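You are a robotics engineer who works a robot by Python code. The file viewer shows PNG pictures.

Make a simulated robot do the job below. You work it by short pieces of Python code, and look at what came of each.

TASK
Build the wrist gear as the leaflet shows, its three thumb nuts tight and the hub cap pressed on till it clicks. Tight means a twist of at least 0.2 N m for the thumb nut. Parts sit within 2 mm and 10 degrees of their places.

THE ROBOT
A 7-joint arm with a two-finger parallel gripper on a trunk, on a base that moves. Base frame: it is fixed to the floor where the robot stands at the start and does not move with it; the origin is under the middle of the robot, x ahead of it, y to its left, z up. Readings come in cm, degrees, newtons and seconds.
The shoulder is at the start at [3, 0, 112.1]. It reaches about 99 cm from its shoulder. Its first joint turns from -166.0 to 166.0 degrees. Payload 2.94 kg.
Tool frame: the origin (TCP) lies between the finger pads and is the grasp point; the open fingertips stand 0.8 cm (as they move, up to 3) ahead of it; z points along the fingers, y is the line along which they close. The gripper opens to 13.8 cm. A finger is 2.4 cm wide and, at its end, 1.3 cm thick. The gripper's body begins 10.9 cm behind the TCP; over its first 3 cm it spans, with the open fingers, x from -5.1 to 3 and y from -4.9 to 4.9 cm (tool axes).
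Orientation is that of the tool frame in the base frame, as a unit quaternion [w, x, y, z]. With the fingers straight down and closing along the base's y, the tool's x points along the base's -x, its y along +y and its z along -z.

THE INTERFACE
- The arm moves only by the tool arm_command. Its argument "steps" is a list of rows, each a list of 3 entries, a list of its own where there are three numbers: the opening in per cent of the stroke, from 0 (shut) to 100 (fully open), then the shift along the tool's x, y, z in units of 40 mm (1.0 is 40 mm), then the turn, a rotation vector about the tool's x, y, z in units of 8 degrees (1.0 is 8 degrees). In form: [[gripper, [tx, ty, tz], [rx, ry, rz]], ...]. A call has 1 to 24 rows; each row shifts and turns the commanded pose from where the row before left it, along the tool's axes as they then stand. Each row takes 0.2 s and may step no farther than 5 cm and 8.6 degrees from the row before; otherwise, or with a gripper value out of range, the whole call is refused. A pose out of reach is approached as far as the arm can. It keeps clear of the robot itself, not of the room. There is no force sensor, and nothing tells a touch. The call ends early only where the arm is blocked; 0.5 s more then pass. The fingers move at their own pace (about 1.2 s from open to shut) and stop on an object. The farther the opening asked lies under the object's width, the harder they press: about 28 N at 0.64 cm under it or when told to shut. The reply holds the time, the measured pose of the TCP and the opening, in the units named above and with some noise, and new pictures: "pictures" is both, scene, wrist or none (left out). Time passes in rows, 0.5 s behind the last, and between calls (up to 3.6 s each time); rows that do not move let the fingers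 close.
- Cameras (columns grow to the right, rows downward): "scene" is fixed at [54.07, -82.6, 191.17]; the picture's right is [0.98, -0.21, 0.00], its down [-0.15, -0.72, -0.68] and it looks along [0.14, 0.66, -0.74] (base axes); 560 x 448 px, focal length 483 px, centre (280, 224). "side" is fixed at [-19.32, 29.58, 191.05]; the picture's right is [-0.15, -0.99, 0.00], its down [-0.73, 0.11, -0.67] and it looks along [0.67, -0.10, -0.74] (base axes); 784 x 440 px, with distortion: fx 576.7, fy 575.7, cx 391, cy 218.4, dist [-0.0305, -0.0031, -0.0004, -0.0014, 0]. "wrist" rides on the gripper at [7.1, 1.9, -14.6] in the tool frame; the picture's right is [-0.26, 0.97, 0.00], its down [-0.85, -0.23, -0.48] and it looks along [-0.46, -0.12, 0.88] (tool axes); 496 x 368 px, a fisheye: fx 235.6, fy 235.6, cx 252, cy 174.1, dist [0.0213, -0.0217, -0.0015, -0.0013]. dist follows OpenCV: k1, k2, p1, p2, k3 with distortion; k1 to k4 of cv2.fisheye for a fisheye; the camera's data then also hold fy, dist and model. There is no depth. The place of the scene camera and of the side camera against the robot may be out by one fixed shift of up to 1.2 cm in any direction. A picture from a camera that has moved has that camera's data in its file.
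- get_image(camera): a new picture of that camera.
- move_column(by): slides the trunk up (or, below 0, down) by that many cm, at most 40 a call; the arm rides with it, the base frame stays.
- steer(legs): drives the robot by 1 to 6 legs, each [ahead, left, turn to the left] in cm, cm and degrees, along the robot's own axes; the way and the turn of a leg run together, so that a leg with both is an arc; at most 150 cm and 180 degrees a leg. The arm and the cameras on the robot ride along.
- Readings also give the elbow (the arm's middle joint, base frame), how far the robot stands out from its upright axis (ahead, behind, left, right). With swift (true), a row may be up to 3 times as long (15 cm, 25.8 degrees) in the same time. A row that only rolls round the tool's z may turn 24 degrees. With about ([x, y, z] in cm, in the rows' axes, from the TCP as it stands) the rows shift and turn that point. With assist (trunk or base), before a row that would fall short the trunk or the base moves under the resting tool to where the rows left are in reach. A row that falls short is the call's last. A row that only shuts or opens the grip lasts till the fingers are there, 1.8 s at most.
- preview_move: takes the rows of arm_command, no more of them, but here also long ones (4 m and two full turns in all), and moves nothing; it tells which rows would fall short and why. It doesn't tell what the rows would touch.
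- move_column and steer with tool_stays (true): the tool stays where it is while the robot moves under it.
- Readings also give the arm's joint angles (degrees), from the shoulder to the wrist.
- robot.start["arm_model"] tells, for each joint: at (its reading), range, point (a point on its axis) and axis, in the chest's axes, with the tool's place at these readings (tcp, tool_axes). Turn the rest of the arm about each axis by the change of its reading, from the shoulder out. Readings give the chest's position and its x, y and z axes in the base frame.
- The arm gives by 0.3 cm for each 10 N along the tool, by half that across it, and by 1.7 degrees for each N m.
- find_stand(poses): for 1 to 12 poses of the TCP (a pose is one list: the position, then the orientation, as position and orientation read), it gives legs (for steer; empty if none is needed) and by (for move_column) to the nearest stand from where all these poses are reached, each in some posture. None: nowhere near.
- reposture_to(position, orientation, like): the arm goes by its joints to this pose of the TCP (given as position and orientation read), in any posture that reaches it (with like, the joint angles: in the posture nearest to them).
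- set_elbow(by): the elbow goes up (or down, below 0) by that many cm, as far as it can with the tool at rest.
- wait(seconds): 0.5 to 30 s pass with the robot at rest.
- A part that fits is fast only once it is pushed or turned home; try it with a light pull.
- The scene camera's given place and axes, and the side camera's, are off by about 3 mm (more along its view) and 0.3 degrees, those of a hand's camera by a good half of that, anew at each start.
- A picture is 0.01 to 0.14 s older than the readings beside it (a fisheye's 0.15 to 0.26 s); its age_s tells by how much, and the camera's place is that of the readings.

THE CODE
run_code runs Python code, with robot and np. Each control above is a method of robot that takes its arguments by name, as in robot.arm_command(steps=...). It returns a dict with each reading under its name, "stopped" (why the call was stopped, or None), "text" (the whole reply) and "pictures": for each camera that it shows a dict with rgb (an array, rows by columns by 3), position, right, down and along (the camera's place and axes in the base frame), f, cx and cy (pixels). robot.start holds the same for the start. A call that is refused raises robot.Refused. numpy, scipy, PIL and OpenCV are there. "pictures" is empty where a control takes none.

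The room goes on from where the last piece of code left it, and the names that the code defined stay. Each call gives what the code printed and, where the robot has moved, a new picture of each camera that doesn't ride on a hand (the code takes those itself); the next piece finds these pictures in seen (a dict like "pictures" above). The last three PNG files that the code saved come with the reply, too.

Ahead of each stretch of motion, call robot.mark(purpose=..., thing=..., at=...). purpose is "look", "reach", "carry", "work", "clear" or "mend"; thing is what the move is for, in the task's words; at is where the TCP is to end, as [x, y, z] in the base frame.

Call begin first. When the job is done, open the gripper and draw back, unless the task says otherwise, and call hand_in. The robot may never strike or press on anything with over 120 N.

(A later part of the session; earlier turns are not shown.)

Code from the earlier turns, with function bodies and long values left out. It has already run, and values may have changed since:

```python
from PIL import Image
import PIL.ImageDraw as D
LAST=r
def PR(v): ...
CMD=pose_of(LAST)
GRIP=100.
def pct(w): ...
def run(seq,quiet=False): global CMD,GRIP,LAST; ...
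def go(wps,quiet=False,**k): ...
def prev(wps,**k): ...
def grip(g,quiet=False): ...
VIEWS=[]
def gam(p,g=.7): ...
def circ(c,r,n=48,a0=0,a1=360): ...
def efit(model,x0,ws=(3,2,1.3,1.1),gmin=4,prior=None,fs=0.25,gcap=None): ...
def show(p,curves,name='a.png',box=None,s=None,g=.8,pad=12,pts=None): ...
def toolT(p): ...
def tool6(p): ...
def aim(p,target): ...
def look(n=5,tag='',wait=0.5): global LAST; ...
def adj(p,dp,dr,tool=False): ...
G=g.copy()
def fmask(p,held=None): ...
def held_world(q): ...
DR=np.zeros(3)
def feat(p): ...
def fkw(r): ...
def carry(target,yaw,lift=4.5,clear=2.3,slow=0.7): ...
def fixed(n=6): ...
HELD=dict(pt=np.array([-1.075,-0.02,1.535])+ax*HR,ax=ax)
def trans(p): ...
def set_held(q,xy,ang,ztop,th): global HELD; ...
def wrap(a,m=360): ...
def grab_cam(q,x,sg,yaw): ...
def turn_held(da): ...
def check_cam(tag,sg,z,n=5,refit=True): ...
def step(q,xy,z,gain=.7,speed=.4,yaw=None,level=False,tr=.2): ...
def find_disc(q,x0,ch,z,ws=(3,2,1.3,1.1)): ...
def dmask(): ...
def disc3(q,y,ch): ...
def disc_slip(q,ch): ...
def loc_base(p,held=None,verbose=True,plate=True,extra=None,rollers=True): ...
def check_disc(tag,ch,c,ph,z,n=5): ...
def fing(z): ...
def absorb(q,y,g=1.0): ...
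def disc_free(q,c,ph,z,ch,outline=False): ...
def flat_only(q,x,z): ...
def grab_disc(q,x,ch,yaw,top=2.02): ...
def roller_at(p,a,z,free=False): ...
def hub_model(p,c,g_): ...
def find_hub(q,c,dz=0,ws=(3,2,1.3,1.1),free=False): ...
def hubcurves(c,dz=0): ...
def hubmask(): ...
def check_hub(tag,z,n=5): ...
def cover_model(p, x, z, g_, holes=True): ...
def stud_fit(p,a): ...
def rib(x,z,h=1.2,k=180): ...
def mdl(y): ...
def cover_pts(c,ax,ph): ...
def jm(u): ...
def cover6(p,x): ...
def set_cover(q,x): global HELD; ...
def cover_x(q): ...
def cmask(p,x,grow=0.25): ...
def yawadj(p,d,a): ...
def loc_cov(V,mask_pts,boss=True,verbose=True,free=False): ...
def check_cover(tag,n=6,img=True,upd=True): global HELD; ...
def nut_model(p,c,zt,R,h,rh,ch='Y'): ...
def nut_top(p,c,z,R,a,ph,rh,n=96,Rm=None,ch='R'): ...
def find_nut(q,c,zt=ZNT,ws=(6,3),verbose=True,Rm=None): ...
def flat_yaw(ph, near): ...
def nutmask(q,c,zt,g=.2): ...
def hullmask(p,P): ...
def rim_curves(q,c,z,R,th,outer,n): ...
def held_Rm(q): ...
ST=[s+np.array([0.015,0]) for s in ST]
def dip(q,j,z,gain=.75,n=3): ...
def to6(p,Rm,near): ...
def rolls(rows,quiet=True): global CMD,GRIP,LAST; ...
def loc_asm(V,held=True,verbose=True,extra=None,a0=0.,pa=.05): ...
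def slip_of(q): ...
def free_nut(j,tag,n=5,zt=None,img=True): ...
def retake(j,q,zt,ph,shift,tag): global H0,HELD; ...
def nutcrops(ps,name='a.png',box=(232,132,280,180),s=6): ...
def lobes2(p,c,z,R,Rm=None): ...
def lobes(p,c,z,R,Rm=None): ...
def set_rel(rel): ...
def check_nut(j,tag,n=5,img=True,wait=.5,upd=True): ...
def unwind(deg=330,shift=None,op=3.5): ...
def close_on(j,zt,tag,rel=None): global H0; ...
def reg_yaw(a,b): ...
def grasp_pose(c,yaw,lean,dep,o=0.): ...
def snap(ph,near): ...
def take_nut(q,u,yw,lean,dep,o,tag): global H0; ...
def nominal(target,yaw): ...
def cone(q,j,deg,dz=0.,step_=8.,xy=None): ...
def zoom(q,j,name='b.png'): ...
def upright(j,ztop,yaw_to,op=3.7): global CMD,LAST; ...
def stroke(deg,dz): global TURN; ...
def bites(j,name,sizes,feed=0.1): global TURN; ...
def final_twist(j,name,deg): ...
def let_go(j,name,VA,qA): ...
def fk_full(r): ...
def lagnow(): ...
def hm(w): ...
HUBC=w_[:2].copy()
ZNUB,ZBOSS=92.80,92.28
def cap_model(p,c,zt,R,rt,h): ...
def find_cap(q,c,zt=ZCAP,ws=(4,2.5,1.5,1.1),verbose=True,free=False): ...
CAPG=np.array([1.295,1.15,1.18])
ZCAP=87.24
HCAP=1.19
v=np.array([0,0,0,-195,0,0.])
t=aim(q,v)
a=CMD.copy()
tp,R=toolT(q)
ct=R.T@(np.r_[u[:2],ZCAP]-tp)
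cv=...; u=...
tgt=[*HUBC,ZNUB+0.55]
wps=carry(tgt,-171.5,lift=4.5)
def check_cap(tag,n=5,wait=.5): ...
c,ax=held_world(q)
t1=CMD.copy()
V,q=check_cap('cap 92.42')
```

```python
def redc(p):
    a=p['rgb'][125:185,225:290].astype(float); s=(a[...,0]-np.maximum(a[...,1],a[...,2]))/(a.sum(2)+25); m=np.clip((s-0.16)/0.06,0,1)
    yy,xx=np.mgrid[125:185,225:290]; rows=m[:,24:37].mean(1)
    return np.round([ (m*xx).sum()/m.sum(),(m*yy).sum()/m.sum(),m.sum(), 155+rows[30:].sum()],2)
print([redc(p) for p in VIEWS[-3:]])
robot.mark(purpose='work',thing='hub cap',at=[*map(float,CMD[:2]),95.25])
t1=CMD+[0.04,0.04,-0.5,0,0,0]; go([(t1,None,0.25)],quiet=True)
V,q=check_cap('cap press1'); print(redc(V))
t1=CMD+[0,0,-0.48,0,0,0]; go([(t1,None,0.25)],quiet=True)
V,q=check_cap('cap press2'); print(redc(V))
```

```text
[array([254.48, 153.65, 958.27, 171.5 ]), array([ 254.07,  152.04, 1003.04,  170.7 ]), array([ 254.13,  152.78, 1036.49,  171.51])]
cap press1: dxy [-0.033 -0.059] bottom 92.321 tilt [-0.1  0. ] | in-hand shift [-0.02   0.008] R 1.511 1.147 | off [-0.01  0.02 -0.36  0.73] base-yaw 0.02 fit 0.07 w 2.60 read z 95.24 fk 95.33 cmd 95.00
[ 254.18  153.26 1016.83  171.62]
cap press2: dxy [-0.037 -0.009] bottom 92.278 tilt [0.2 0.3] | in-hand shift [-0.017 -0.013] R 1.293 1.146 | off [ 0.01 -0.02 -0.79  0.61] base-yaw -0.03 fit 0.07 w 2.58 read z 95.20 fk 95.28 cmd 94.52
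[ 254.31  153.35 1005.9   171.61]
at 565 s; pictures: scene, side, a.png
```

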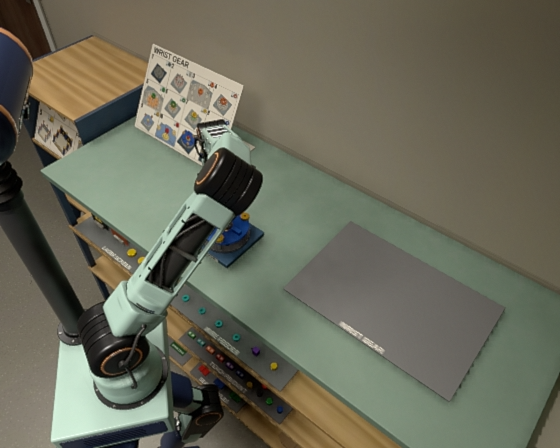

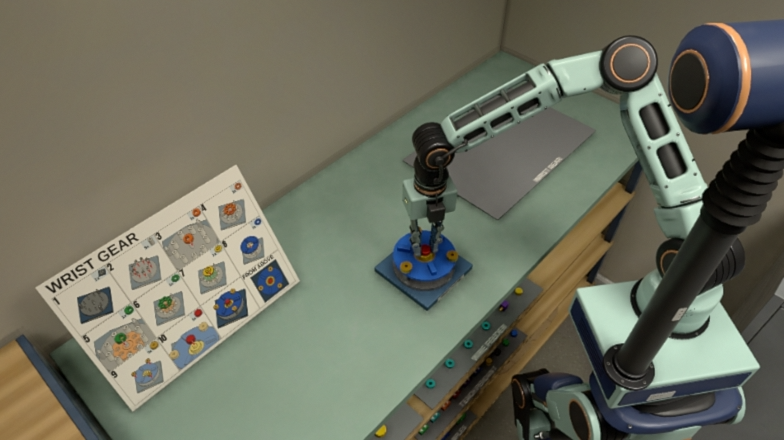

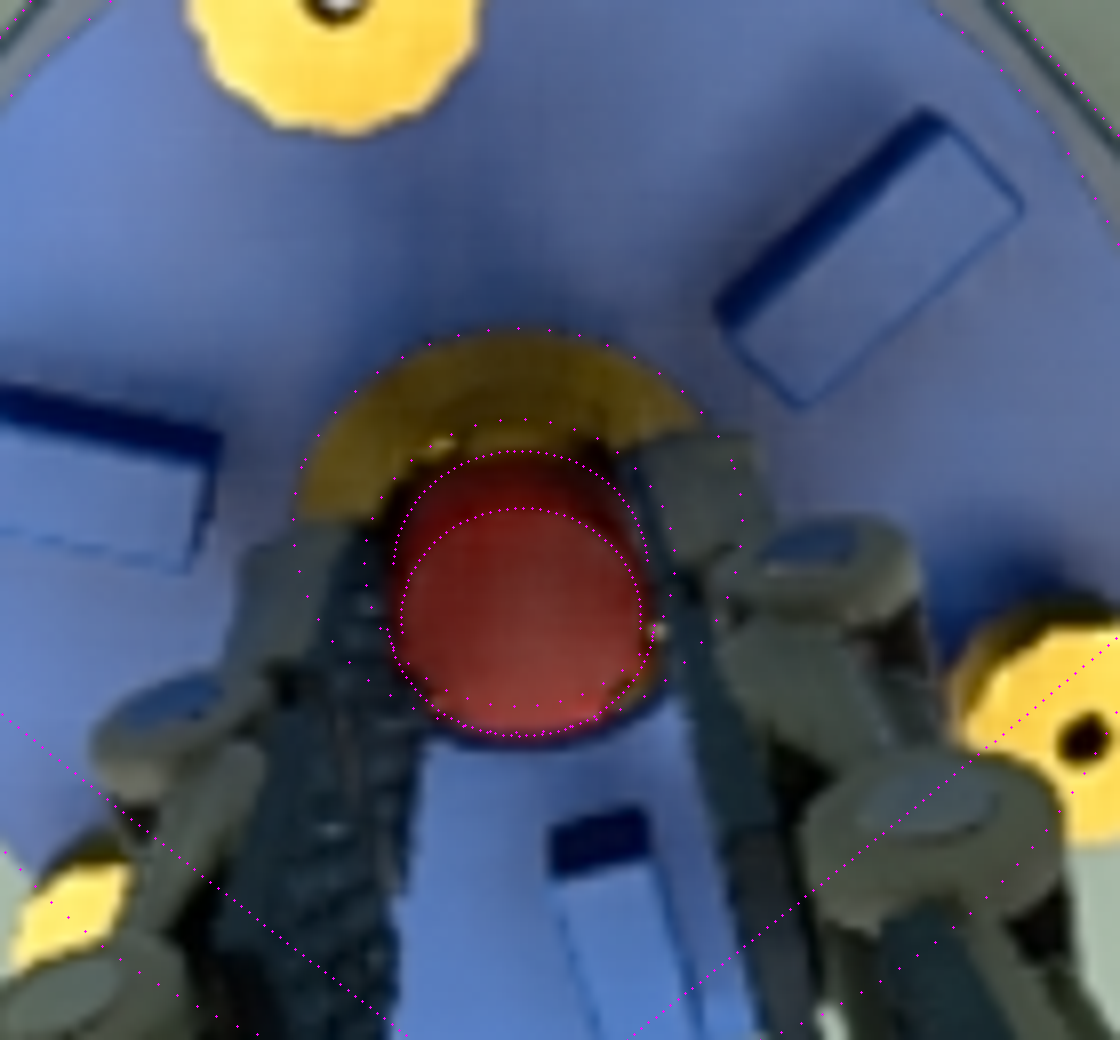

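```python
t1=CMD.copy(); t1[2]=95.74; go([(t1,None,0.3)],quiet=True)
V,q=check_cap('cap pull'); print(redc(V))
```

```text
cap pull: dxy [-0.019  0.081] bottom 92.764 tilt [-0.1  0.2] | in-hand shift [-0.01  -0.003] R 1.318 1.139 | off [-0.02 -0.12 -0.06  0.55] base-yaw 0.08 fit 0.07 w 2.58 read z 95.76 fk 95.71 cmd 95.74
[ 254.18  152.39 1012.97  170.84]
at 567 s; pictures: scene, side, a.png
```

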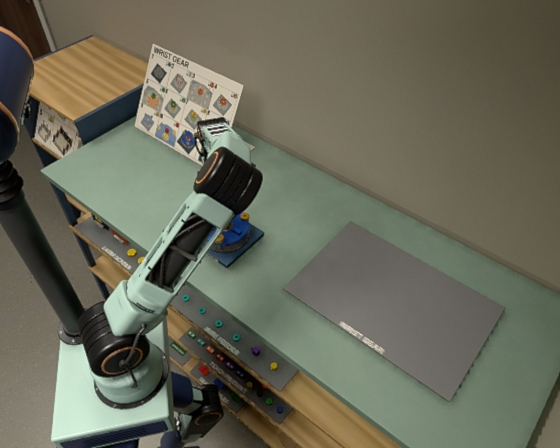

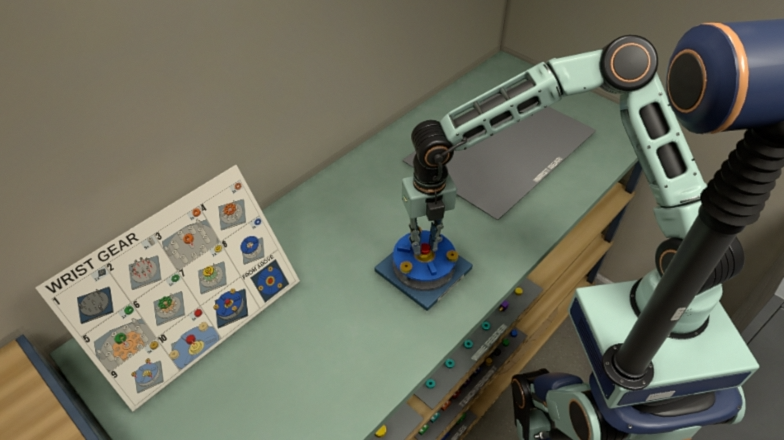

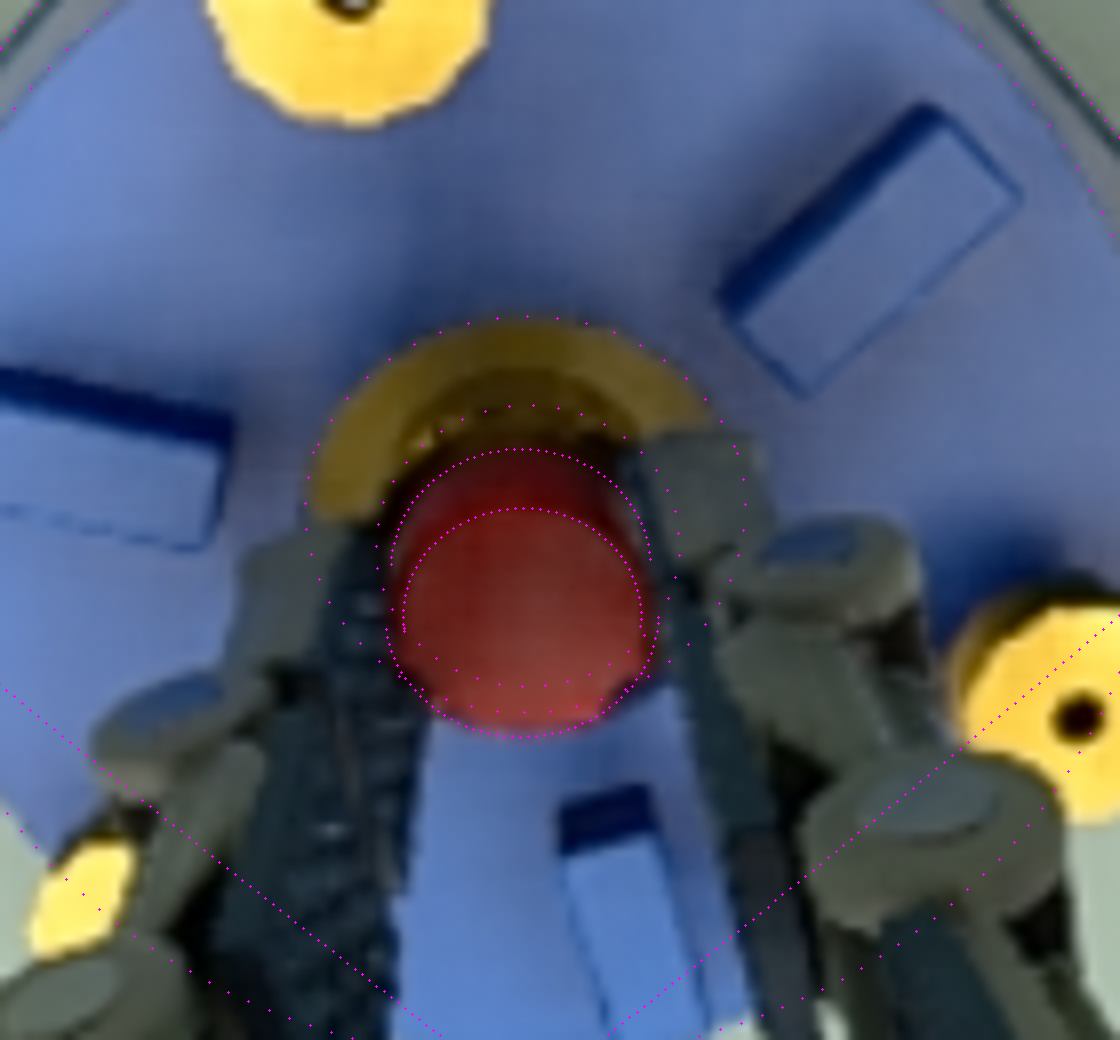

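```python
robot.mark(purpose='work',thing='hub cap',at=[*map(float,CMD[:2]),95.2])
up=CMD+[0.02,-0.02,0.45,0,0,0]; dn=up.copy(); dn[2]=94.45
run([((CMD+up)/2,GRIP),(up,GRIP),(up,GRIP)]+[(up+(dn-up)*k/6,GRIP) for k in range(1,7)],True)
V,q=check_cap('cap press 29N'); print(redc(V))
if abs(held_world(q)[0][:2]-HUBC).max()<0.12 and held_world(q)[0][2]<92.4:
    t1=CMD+[0,0,-0.4,0,0,0]; go([(t1,None,0.2)],quiet=True)
    V,q=check_cap('cap press 42N'); print(redc(V))
```

```text
cap press 29N: dxy [0.003 0.074] bottom 92.238 tilt [0.3 0.1] | in-hand shift [-0.034 -0.014] R 1.302 1.142 | off [-0.   -0.13 -0.83  0.7 ] base-yaw -0.02 fit 0.07 w 2.58 read z 95.30 fk 95.31 cmd 94.45
[ 254.28  153.65 1001.98  171.74]
cap press 42N: dxy [0.007 0.081] bottom 92.087 tilt [0.4 0.4] | in-hand shift [-0.12  -0.034] R 1.305 1.158 | off [-0.   -0.12 -1.08  0.64] base-yaw -0.05 fit 0.08 w 2.58 read z 95.12 fk 95.17 cmd 94.05
[ 254.53  154.41 1009.06  172.74]
at 571 s; pictures: scene, side, a.png
```

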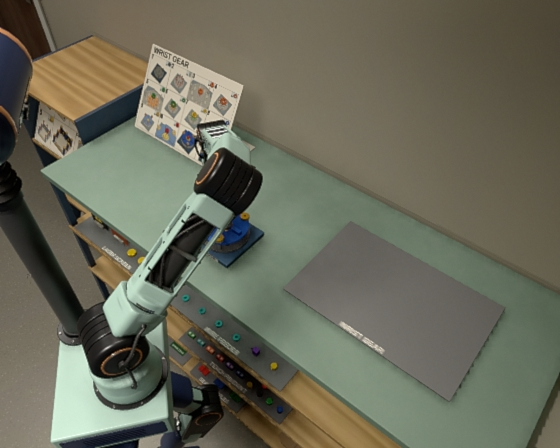

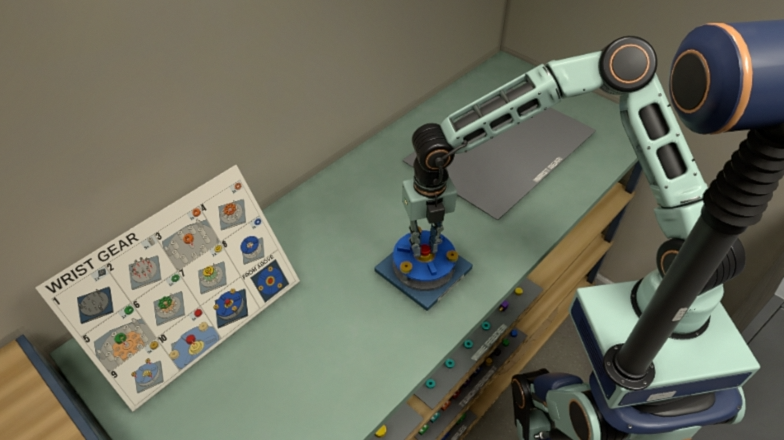

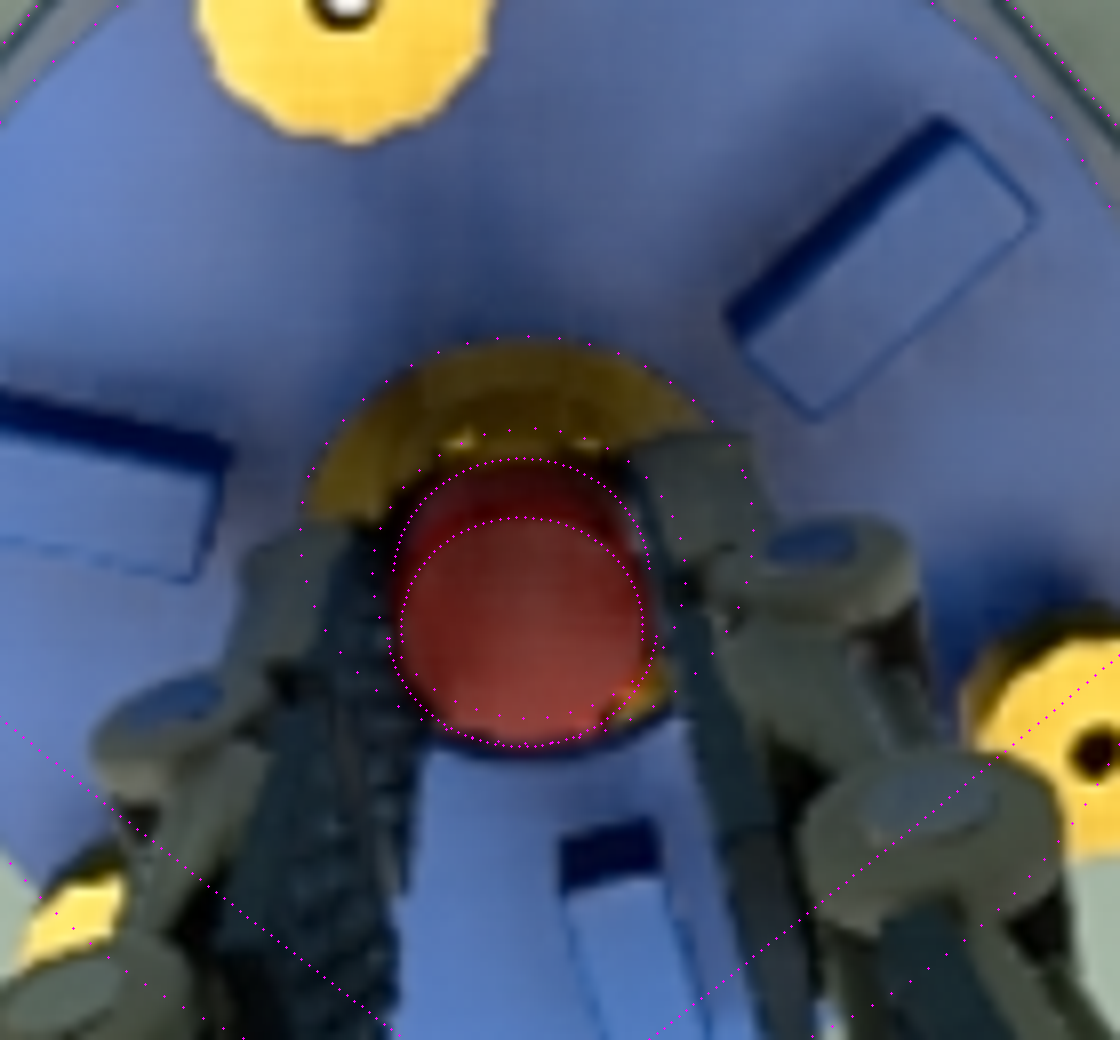

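```python
t1=CMD.copy(); t1[2]=95.40; t1[1]-=0.04; go([(t1,None,0.3)],quiet=True)
V,q=check_cap('cap pull2'); print(redc(V))
```

```text
cap pull2: dxy [ 0.009 -0.017] bottom 92.202 tilt [-0.   0.2] | in-hand shift [-0.104 -0.04 ] R 1.285 1.152 | off [-0.03 -0.08  0.16  0.57] base-yaw -0.01 fit 0.07 w 2.58 read z 95.26 fk 95.23 cmd 95.40
[ 254.44  154.42 1003.4   172.6 ]
at 573 s; pictures: scene, side, a.png
```

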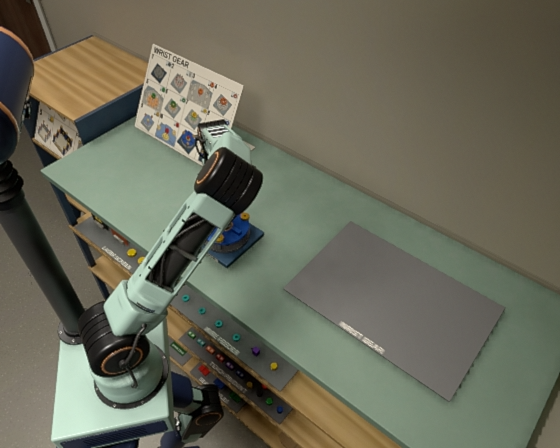

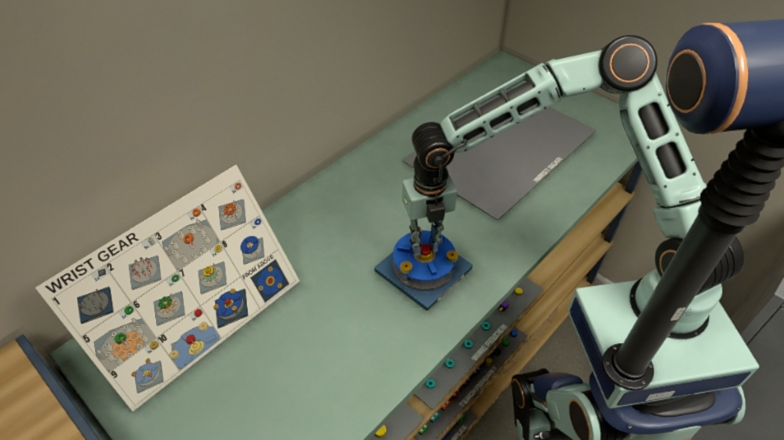

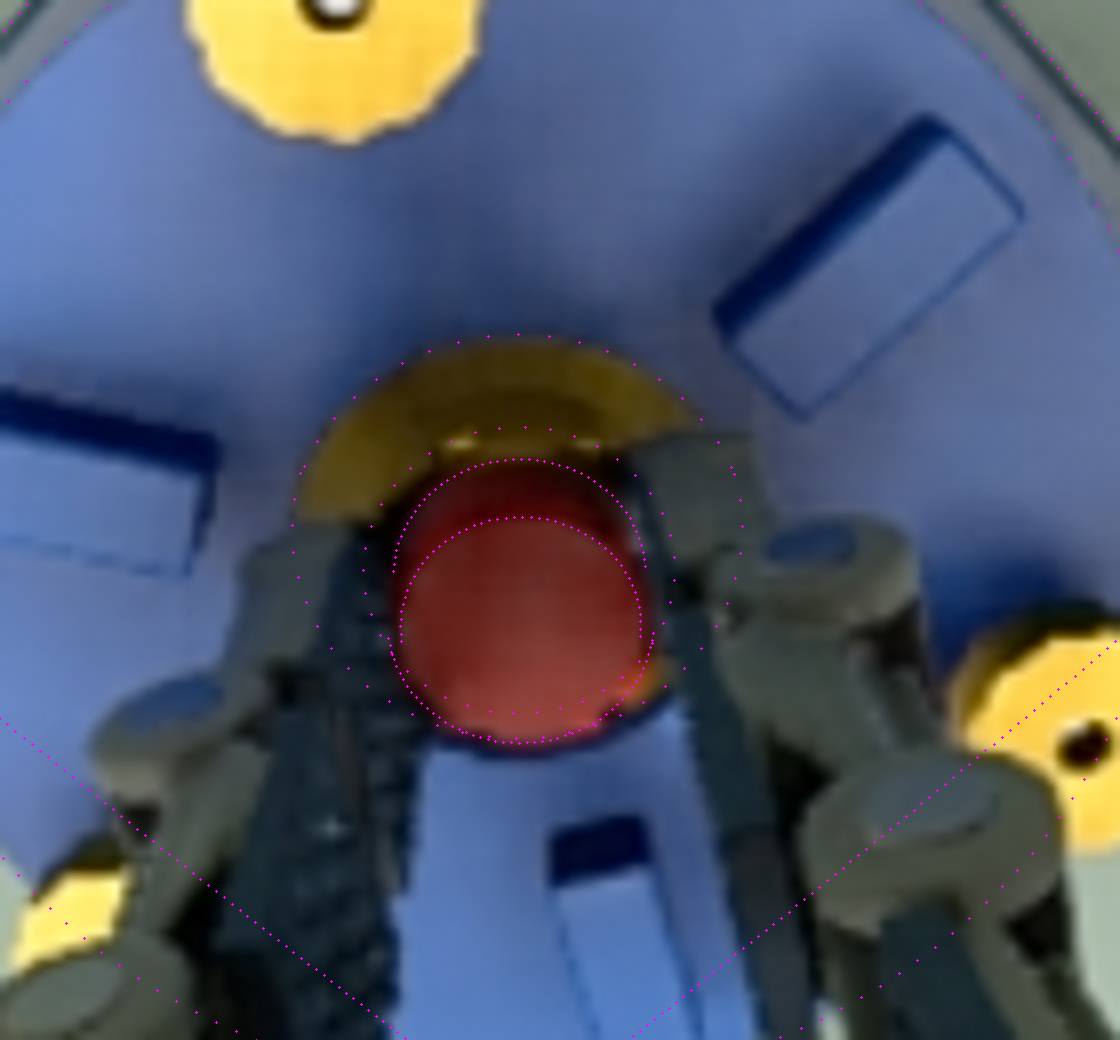

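```python
idx={p['tag']:i for i,p in enumerate(VIEWS)}
tags=['cap 92.42','cap press1','cap press2','cap pull','cap press 29N','cap press 42N','cap pull2']
ims=[]
for t_ in tags:
    p=VIEWS[idx[t_]]; im=Image.fromarray(gam(p,.5)).crop((228,116,284,150)).resize((56*8,34*8),Image.BICUBIC); d=D.Draw(im); d.text((2,2),t_,fill=(255,255,255)); ims.append(im)
W=Image.new('RGB',(448*3,272*3))
for i,im in enumerate(ims): W.paste(im,(448*(i%3),272*(i//3)))
W.save('a.png')
for t_ in tags:
    p=VIEWS[idx[t_]]; r_=p['rgb'][118:148,250:260].astype(float).mean(1); print('%-14s'%t_,np.round(r_[:,1]).astype(int))
```

```text
cap 92.42      [41 37 32 32 30 30 30 30 31 24 22 23 24 24 22 19 17 14  8  5  3  3  2  5  6  7 15 15 16 18]
cap press1     [42 40 36 30 30 30 29 29 30 27 25 24 24 25 22 22 23 22 12  6  3  3  2  6  6  6 14 14 16 18]
cap press2     [41 39 34 32 34 34 33 33 34 32 30 28 29 30 28 32 38 38 22 10  4  5  4  6  6  7 16 18 20 21]
cap pull       [42 40 40 40 40 40 40 39 28 25 25 25 25 22 22 19 14 12  9  8  6  6  6  6  5  7 15 17 19 20]
cap press 29N  [40 38 34 30 35 34 33 33 34 33 28 26 27 28 24 30 39 40 28 13  3  3  2  5  5  5 12 14 17 19]
cap press 42N  [42 40 36 32 34 34 34 34 34 34 28 22 22 22 24 25 27 34 32 19  7  5  5  5  4  3  5 18 23 24]
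cap pull2      [41 39 34 30 34 32 31 31 32 32 27 22 21 22 23 25 29 36 35 20  6  3  3  3  3  3  3 16 20 20]
at 573 s; pictures: a.png
```

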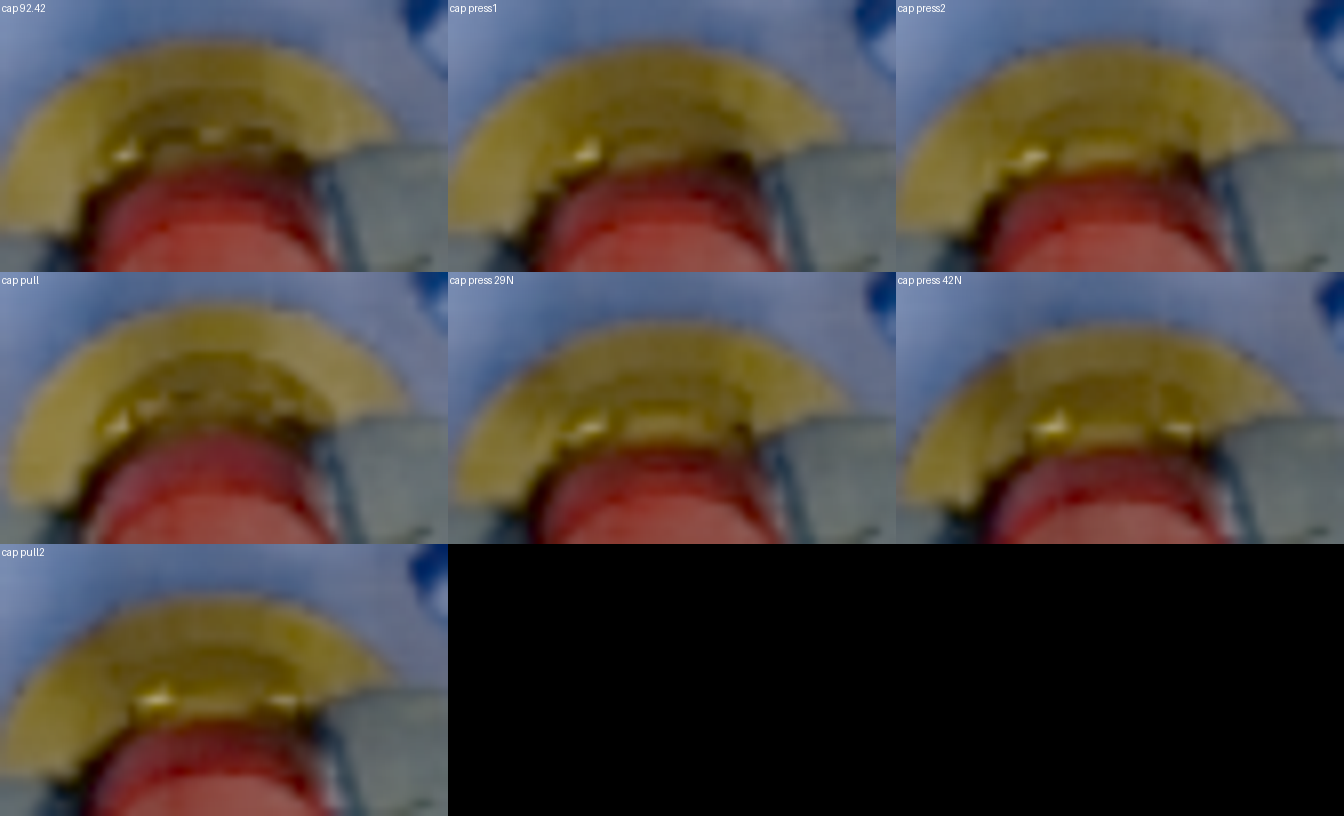

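```python
t1=CMD+[0,0,0.11,0,0,0]; run([(t1,GRIP)],True)
V,q=check_cap('cap pull3',n=8); print(redc(V)); r_=V['rgb'][118:148,250:260].astype(float).mean(1); print(np.round(r_[:,1]).astype(int))
```

```text
cap pull3: dxy [0.097 0.039] bottom 92.539 tilt [0.  0.2] | in-hand shift [-0.144 -0.036] R 1.382 1.174 | off [-0.11 -0.13 -0.07  0.58] base-yaw 0.05 fit 0.06 w 2.58 read z 95.43 fk 95.56 cmd 95.51
[ 254.46  153.85 1027.25  172.25]
[39 37 33 30 30 29 28 29 29 28 24 21 22 22 24 23 19 18 17 10  5  5  5  5  4  3  3 15 19 20]
at 574 s; pictures: scene, side, a.png
```

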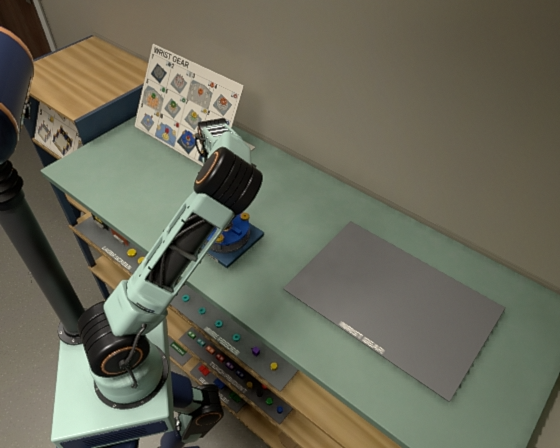

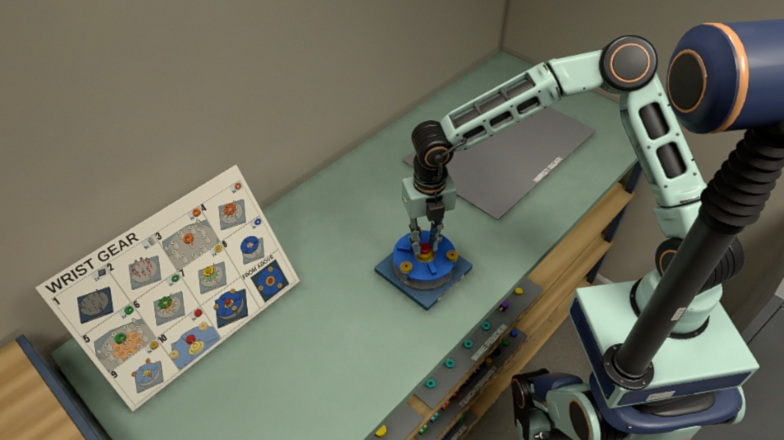

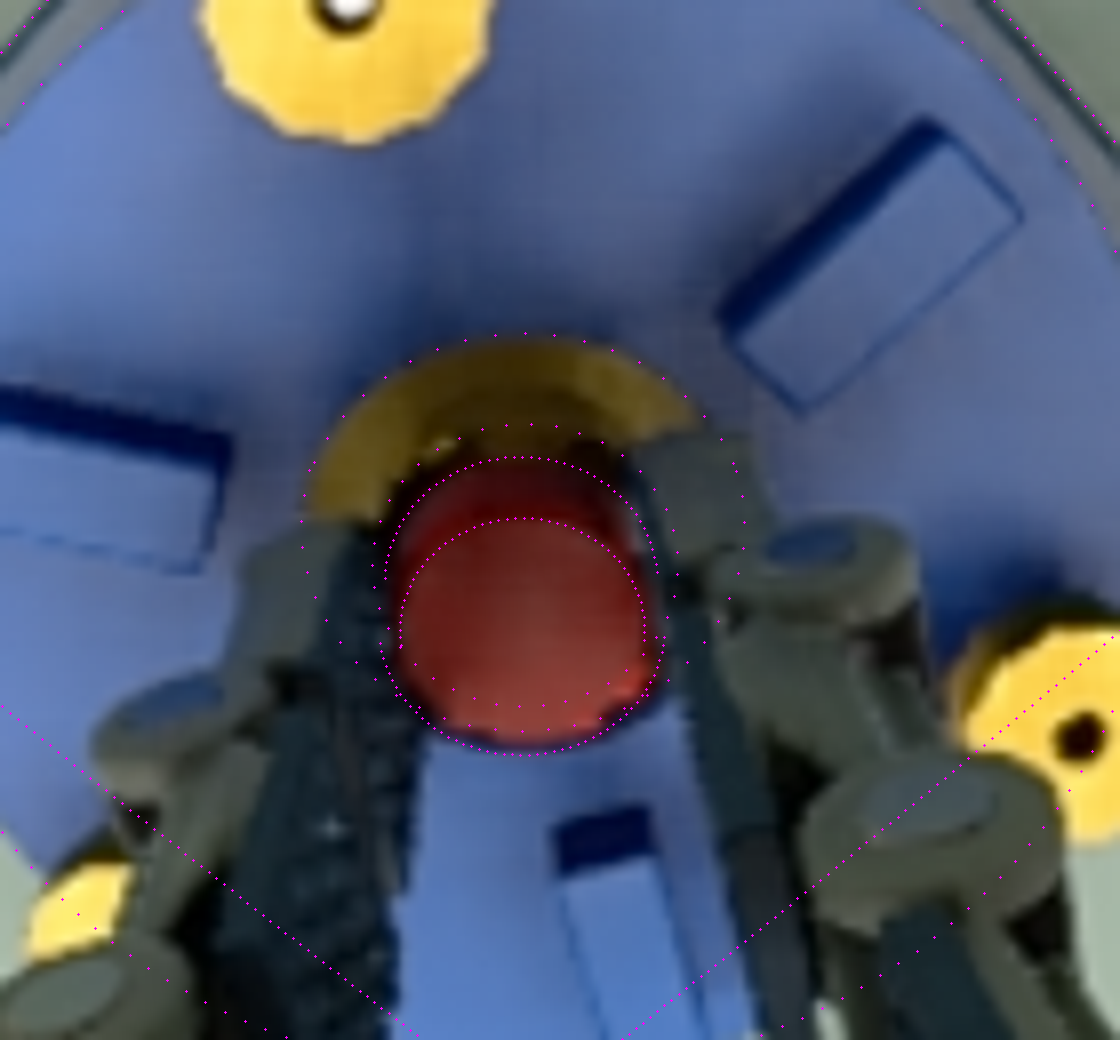

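```python
robot.mark(purpose='mend',thing='hub cap',at=[*map(float,CMD[:2]),95.15])
up=CMD+[-0.04,0,0.45,0,0,0]; dn=up.copy(); dn[2]=94.19
run([((CMD+up)/2,GRIP),(up,GRIP),(up,GRIP)]+[(up+(dn-up)*k/7,GRIP) for k in range(1,8)],True)
V,q=check_cap('cap press3',n=6); print(redc(V)); r_=V['rgb'][118:148,250:260].astype(float).mean(1); print(np.round(r_[:,1]).astype(int)); ZL=tool6(q)[2]
```

```text
cap press3: dxy [-0.045  0.069] bottom 92.084 tilt [0.3 0.4] | in-hand shift [-0.119 -0.036] R 1.326 1.157 | off [ 0.   -0.15 -0.93  0.59] base-yaw 0.03 fit 0.06 w 2.58 read z 95.25 fk 94.98 cmd 94.19
[ 254.49  154.13 1024.94  172.68]
[42 40 35 32 36 37 35 35 35 36 29 21 20 20 21 24 29 36 36 21  7  4  5  5  4  3  4 18 24 26]
at 577 s; pictures: scene, side, a.png
```

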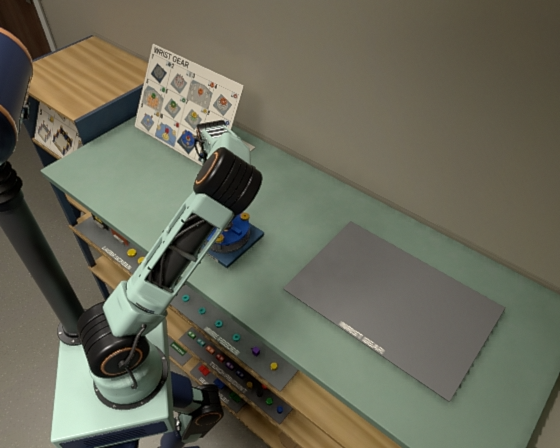

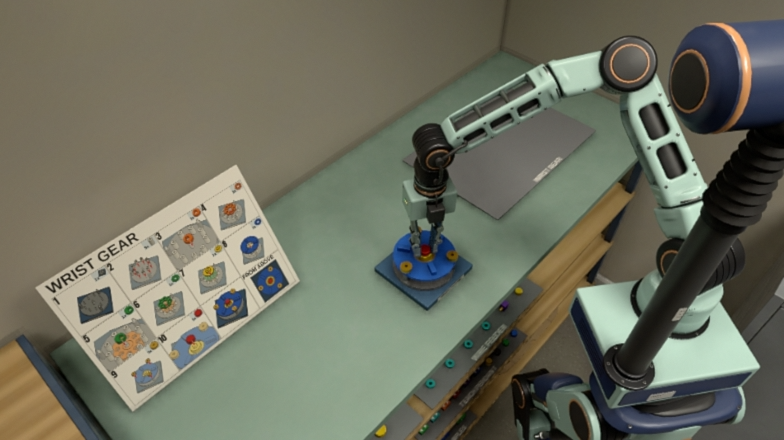

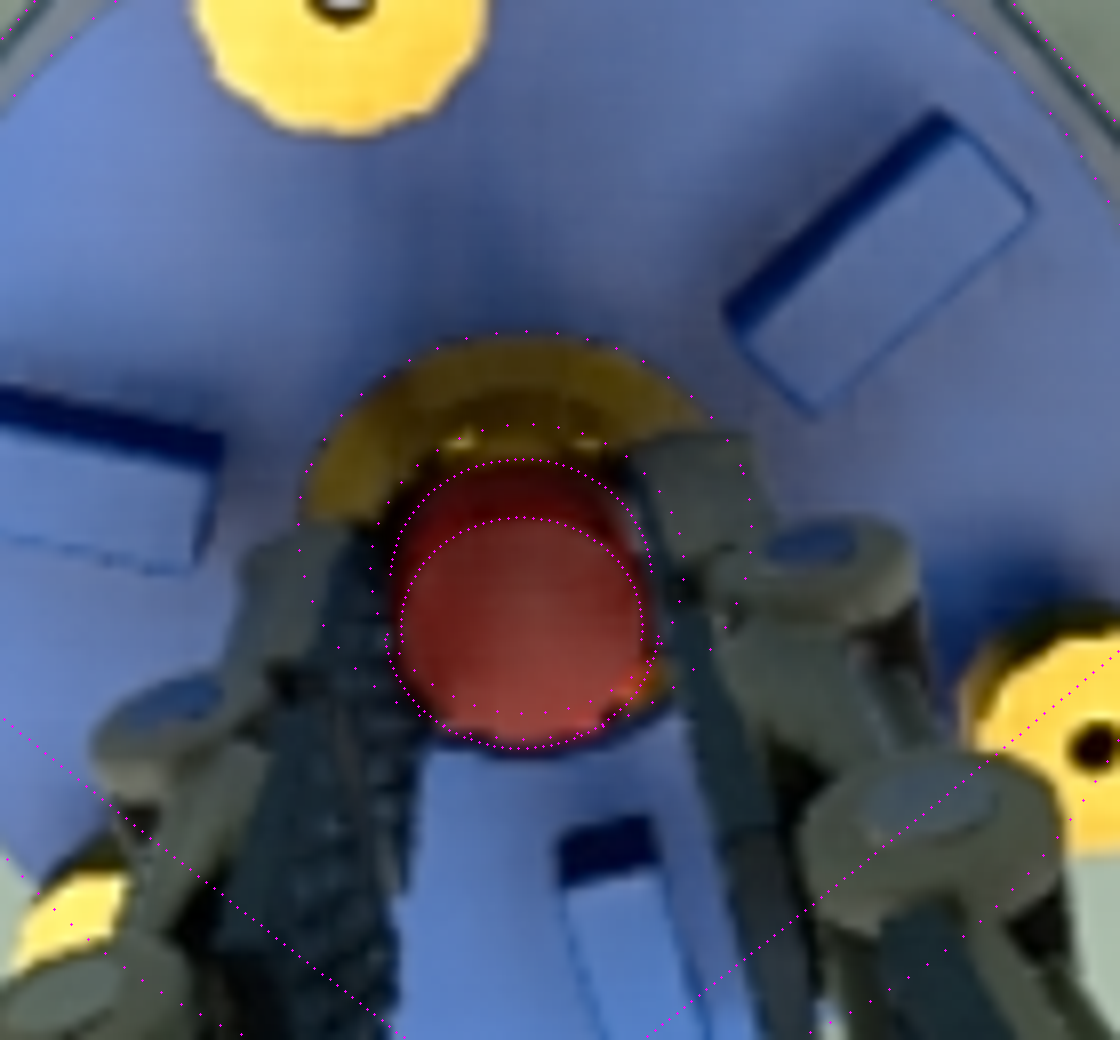

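```python
robot.mark(purpose='work',thing='hub cap',at=[*map(float,CMD[:2]),95.25])
t1=CMD.copy(); t1[2]=95.34; t1[1]-=0.02; go([(t1,None,0.28)],quiet=True)
V,q=check_cap('cap pull4',n=8); print(redc(V)); r_=V['rgb'][118:148,250:260].astype(float).mean(1); print(np.round(r_[:,1]).astype(int))
```

```text
cap pull4: dxy [-0.059  0.051] bottom 92.198 tilt [0.1 0.3] | in-hand shift [-0.153 -0.035] R 1.371 1.179 | off [ 0.01 -0.16  0.1   0.58] base-yaw -0.03 fit 0.07 w 2.58 read z 95.19 fk 95.17 cmd 95.34
[ 254.52  154.27 1002.44  172.28]
[41 39 34 31 32 31 30 30 31 30 26 23 24 25 26 26 27 34 33 18  5  2  3  2  2  3  4 16 20 20]
at 579 s; pictures: scene, side, a.png
```

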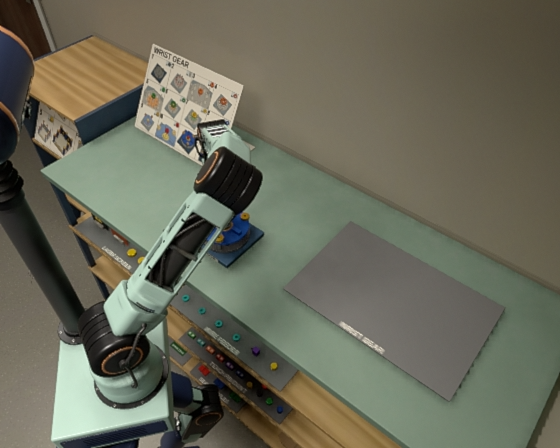

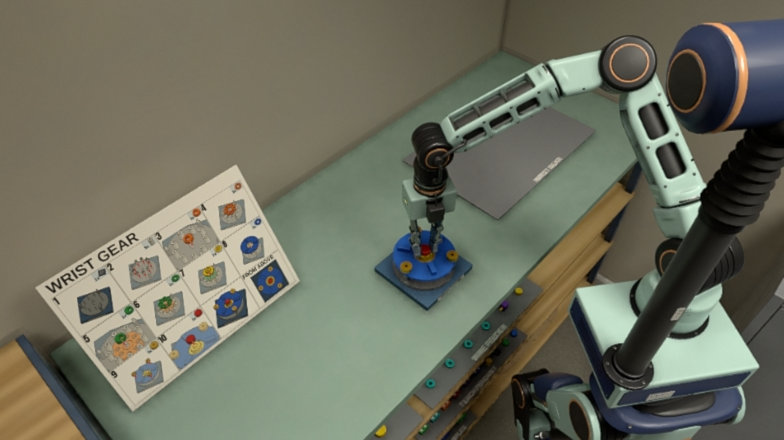

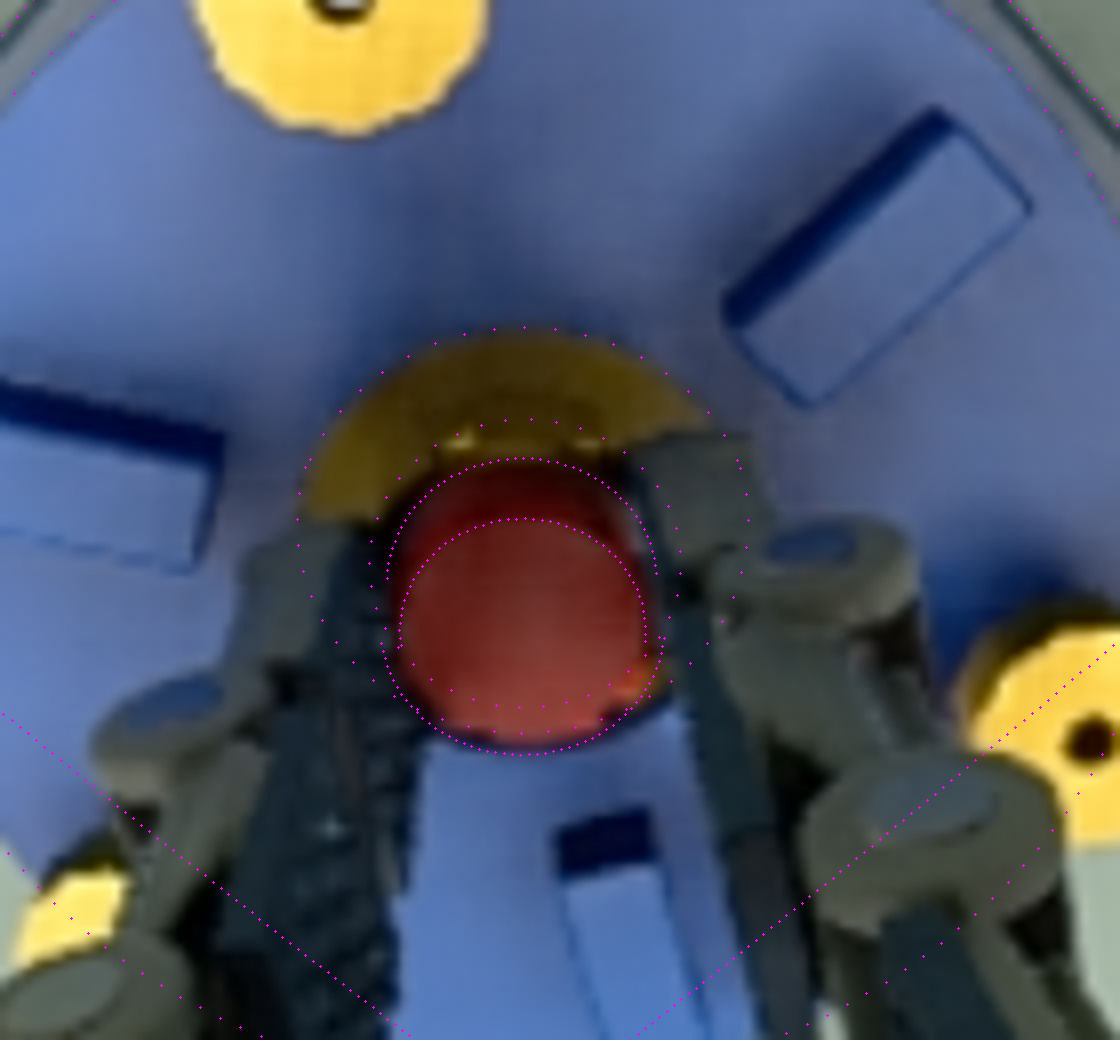

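```python
end=CMD+[-1.5,0,13,0,0,0]
robot.mark(purpose='clear',thing='hub cap',at=[*map(float,end[:3])])
t1=CMD+[0,0,-0.2,0,0,0]
run([(t1,GRIP),(t1,GRIP),(t1,pct(3.2))],True)
VR=look(6,'cap released')
a=CMD+[0,0,3,0,0,0]
go([(a,None,1.2),(end,pct(8.0),3.0)])
VF=look(10,'final'); qF=loc_asm(VF,held=False)
show(qF,[],'a.png',box=(150,20,350,200),s=6)
```

```text
t 582.2 meas [  57.73    10.73   108.37  -172.091   -0.359   -0.205] err [-0.032 -0.033  0.03  -0.591 -0.214 -0.346] w 7.99 q [-13.3, 35.8, 70.9, 92.2, 145.1, -76.9, 81.3] chest [31.53, -32.53, 112.08]
loc_asm [ 0.099  0.291  0.242 -0.01 ] med 0.067 n 406 [239, 117, 50]
at 583 s; pictures: scene, side, a.png
```

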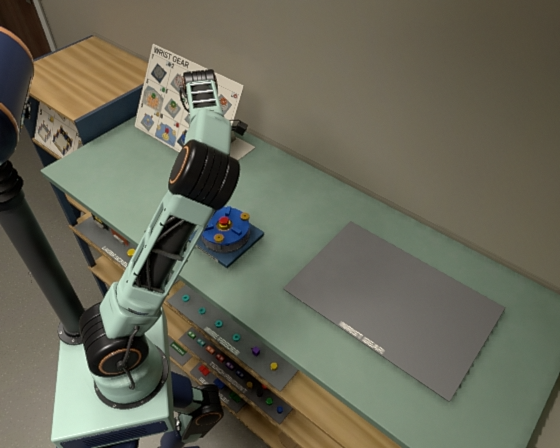

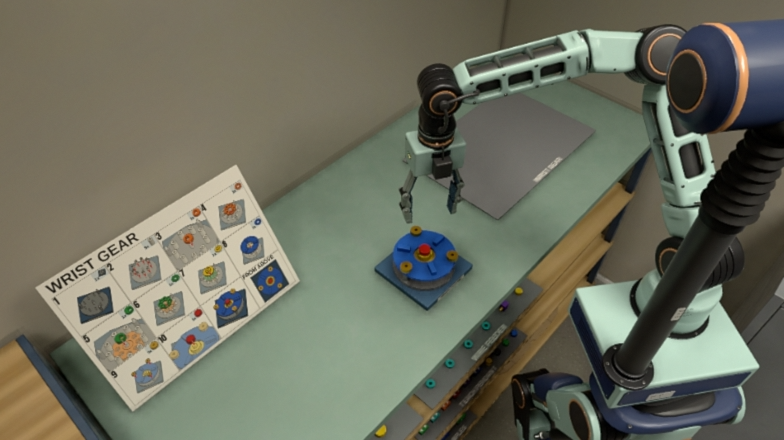

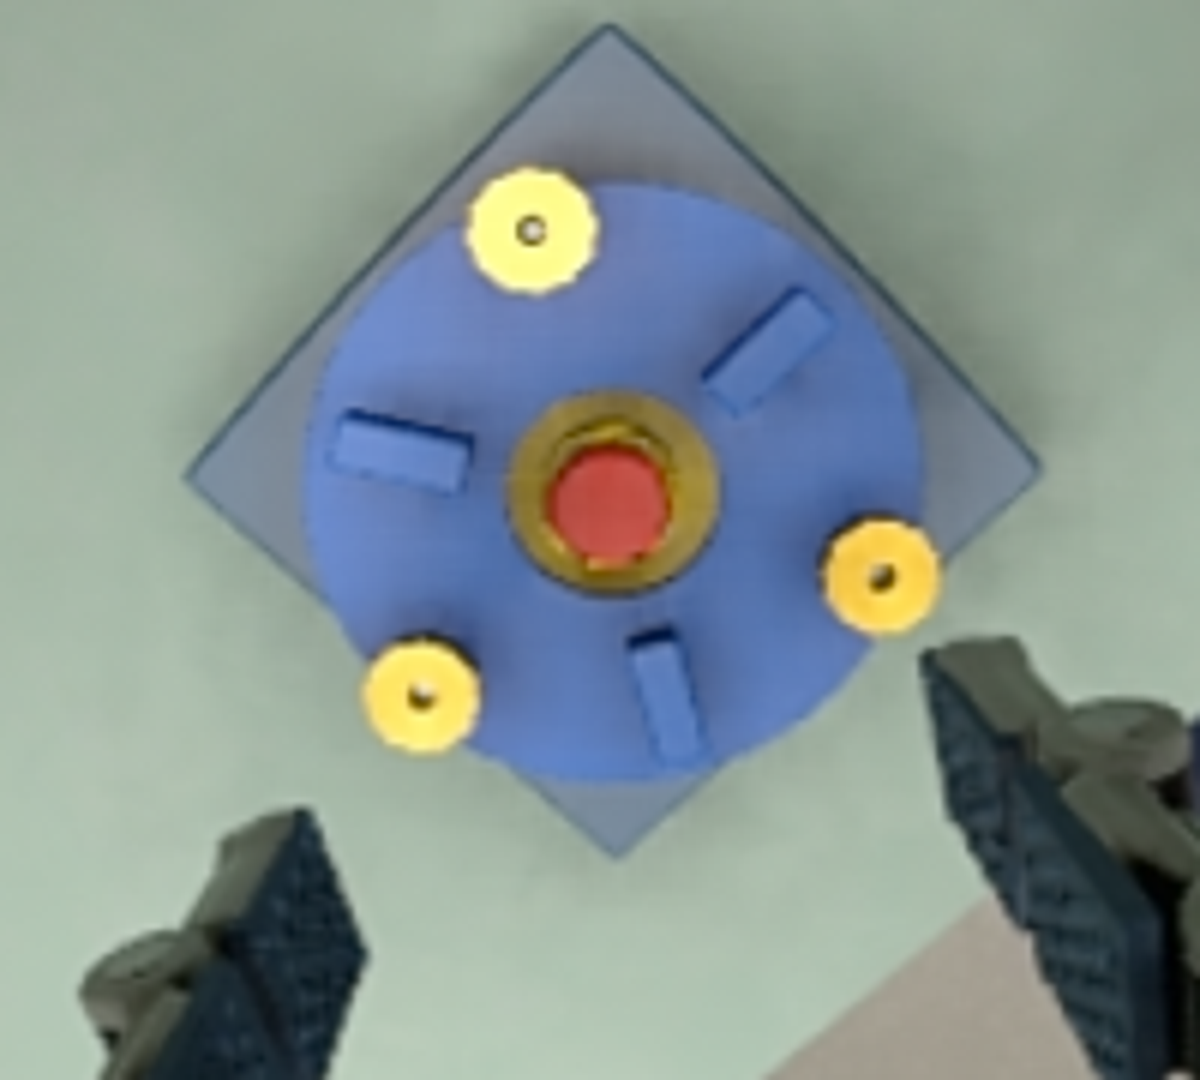

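```python
qR=loc_asm(VR,held=False)
for qq in (qR,qF): qq['mask']=np.zeros(qq['R'].shape,bool)
def fm(w):
    return cap_model(qR,w[:2],w[2],1.295,1.15,1.18)[:2]+cap_model(qF,w[:2],w[2],1.295,1.15,1.18)[:2]
w2,e,n=efit(fm,np.r_[HUBC,93.5],ws=(2.5,1.5,1.1)); print('cap centre-G',w2[:2]-G[:2],'top',w2[2],'-> rim',w2[2]-1.19,'boss',ZBOSS,e,n)
r_=VR['rgb'][118:148,250:260].astype(float).mean(1); print(np.round(r_[:,1]).astype(int))
for j in range(3):
    u,_=find_nut(qF,ST[j],93.03,ws=(3,),verbose=False); print('nut',j,u[:2]-ST[j],'R',u[2],'phase %.1f'%find_nut.lb[0])
F=fixed(6); S0=robot.start['pictures']
ims=[Image.fromarray(S0['scene']['rgb']),Image.fromarray(np.clip(F['S']['rgb'],0,255).astype(np.uint8)),Image.fromarray(S0['side']['rgb']),Image.fromarray(np.clip(F['C']['rgb'],0,255).astype(np.uint8))]
W=Image.new('RGB',(560+784,448*2)); W.paste(ims[0],(0,0)); W.paste(ims[2],(560,0)); W.paste(ims[1],(0,448)); W.paste(ims[3],(560,448)); W.save('a.png')
A=ims[3].crop((365,215,485,320)).resize((720,630),Image.BICUBIC); B=ims[3].crop((120,235,305,410)).resize((666,630),Image.BICUBIC)
W=Image.new('RGB',(1386,630)); W.paste(A,(0,0)); W.paste(B,(720,0)); W.save('b.png')
show(qR,[],'c.png',box=(210,100,310,200),s=8,g=.6)
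```

```text
loc_asm [0.116 0.146 0.116 0.075] med 0.079 n 320 [206, 87, 27]
cap centre-G [0.002 0.045] top 93.41435034661001 -> rim 92.22435034661001 boss 92.28 0.13353421488584977 157
[42 41 37 33 33 31 31 31 31 31 28 26 27 27 28 32 37 38 34 18  5  4  3  4  3  6 16 31 36 36]
nut 0 [ 0.   -0.01] R 1.294441645765508 phase 27.8
nut 1 [-0.004  0.005] R 1.2990626998626098 phase 14.1
nut 2 [ 0.011 -0.012] R 1.2752992055424235 phase 14.5
at 583 s; pictures: a.png, b.png, c.png
```

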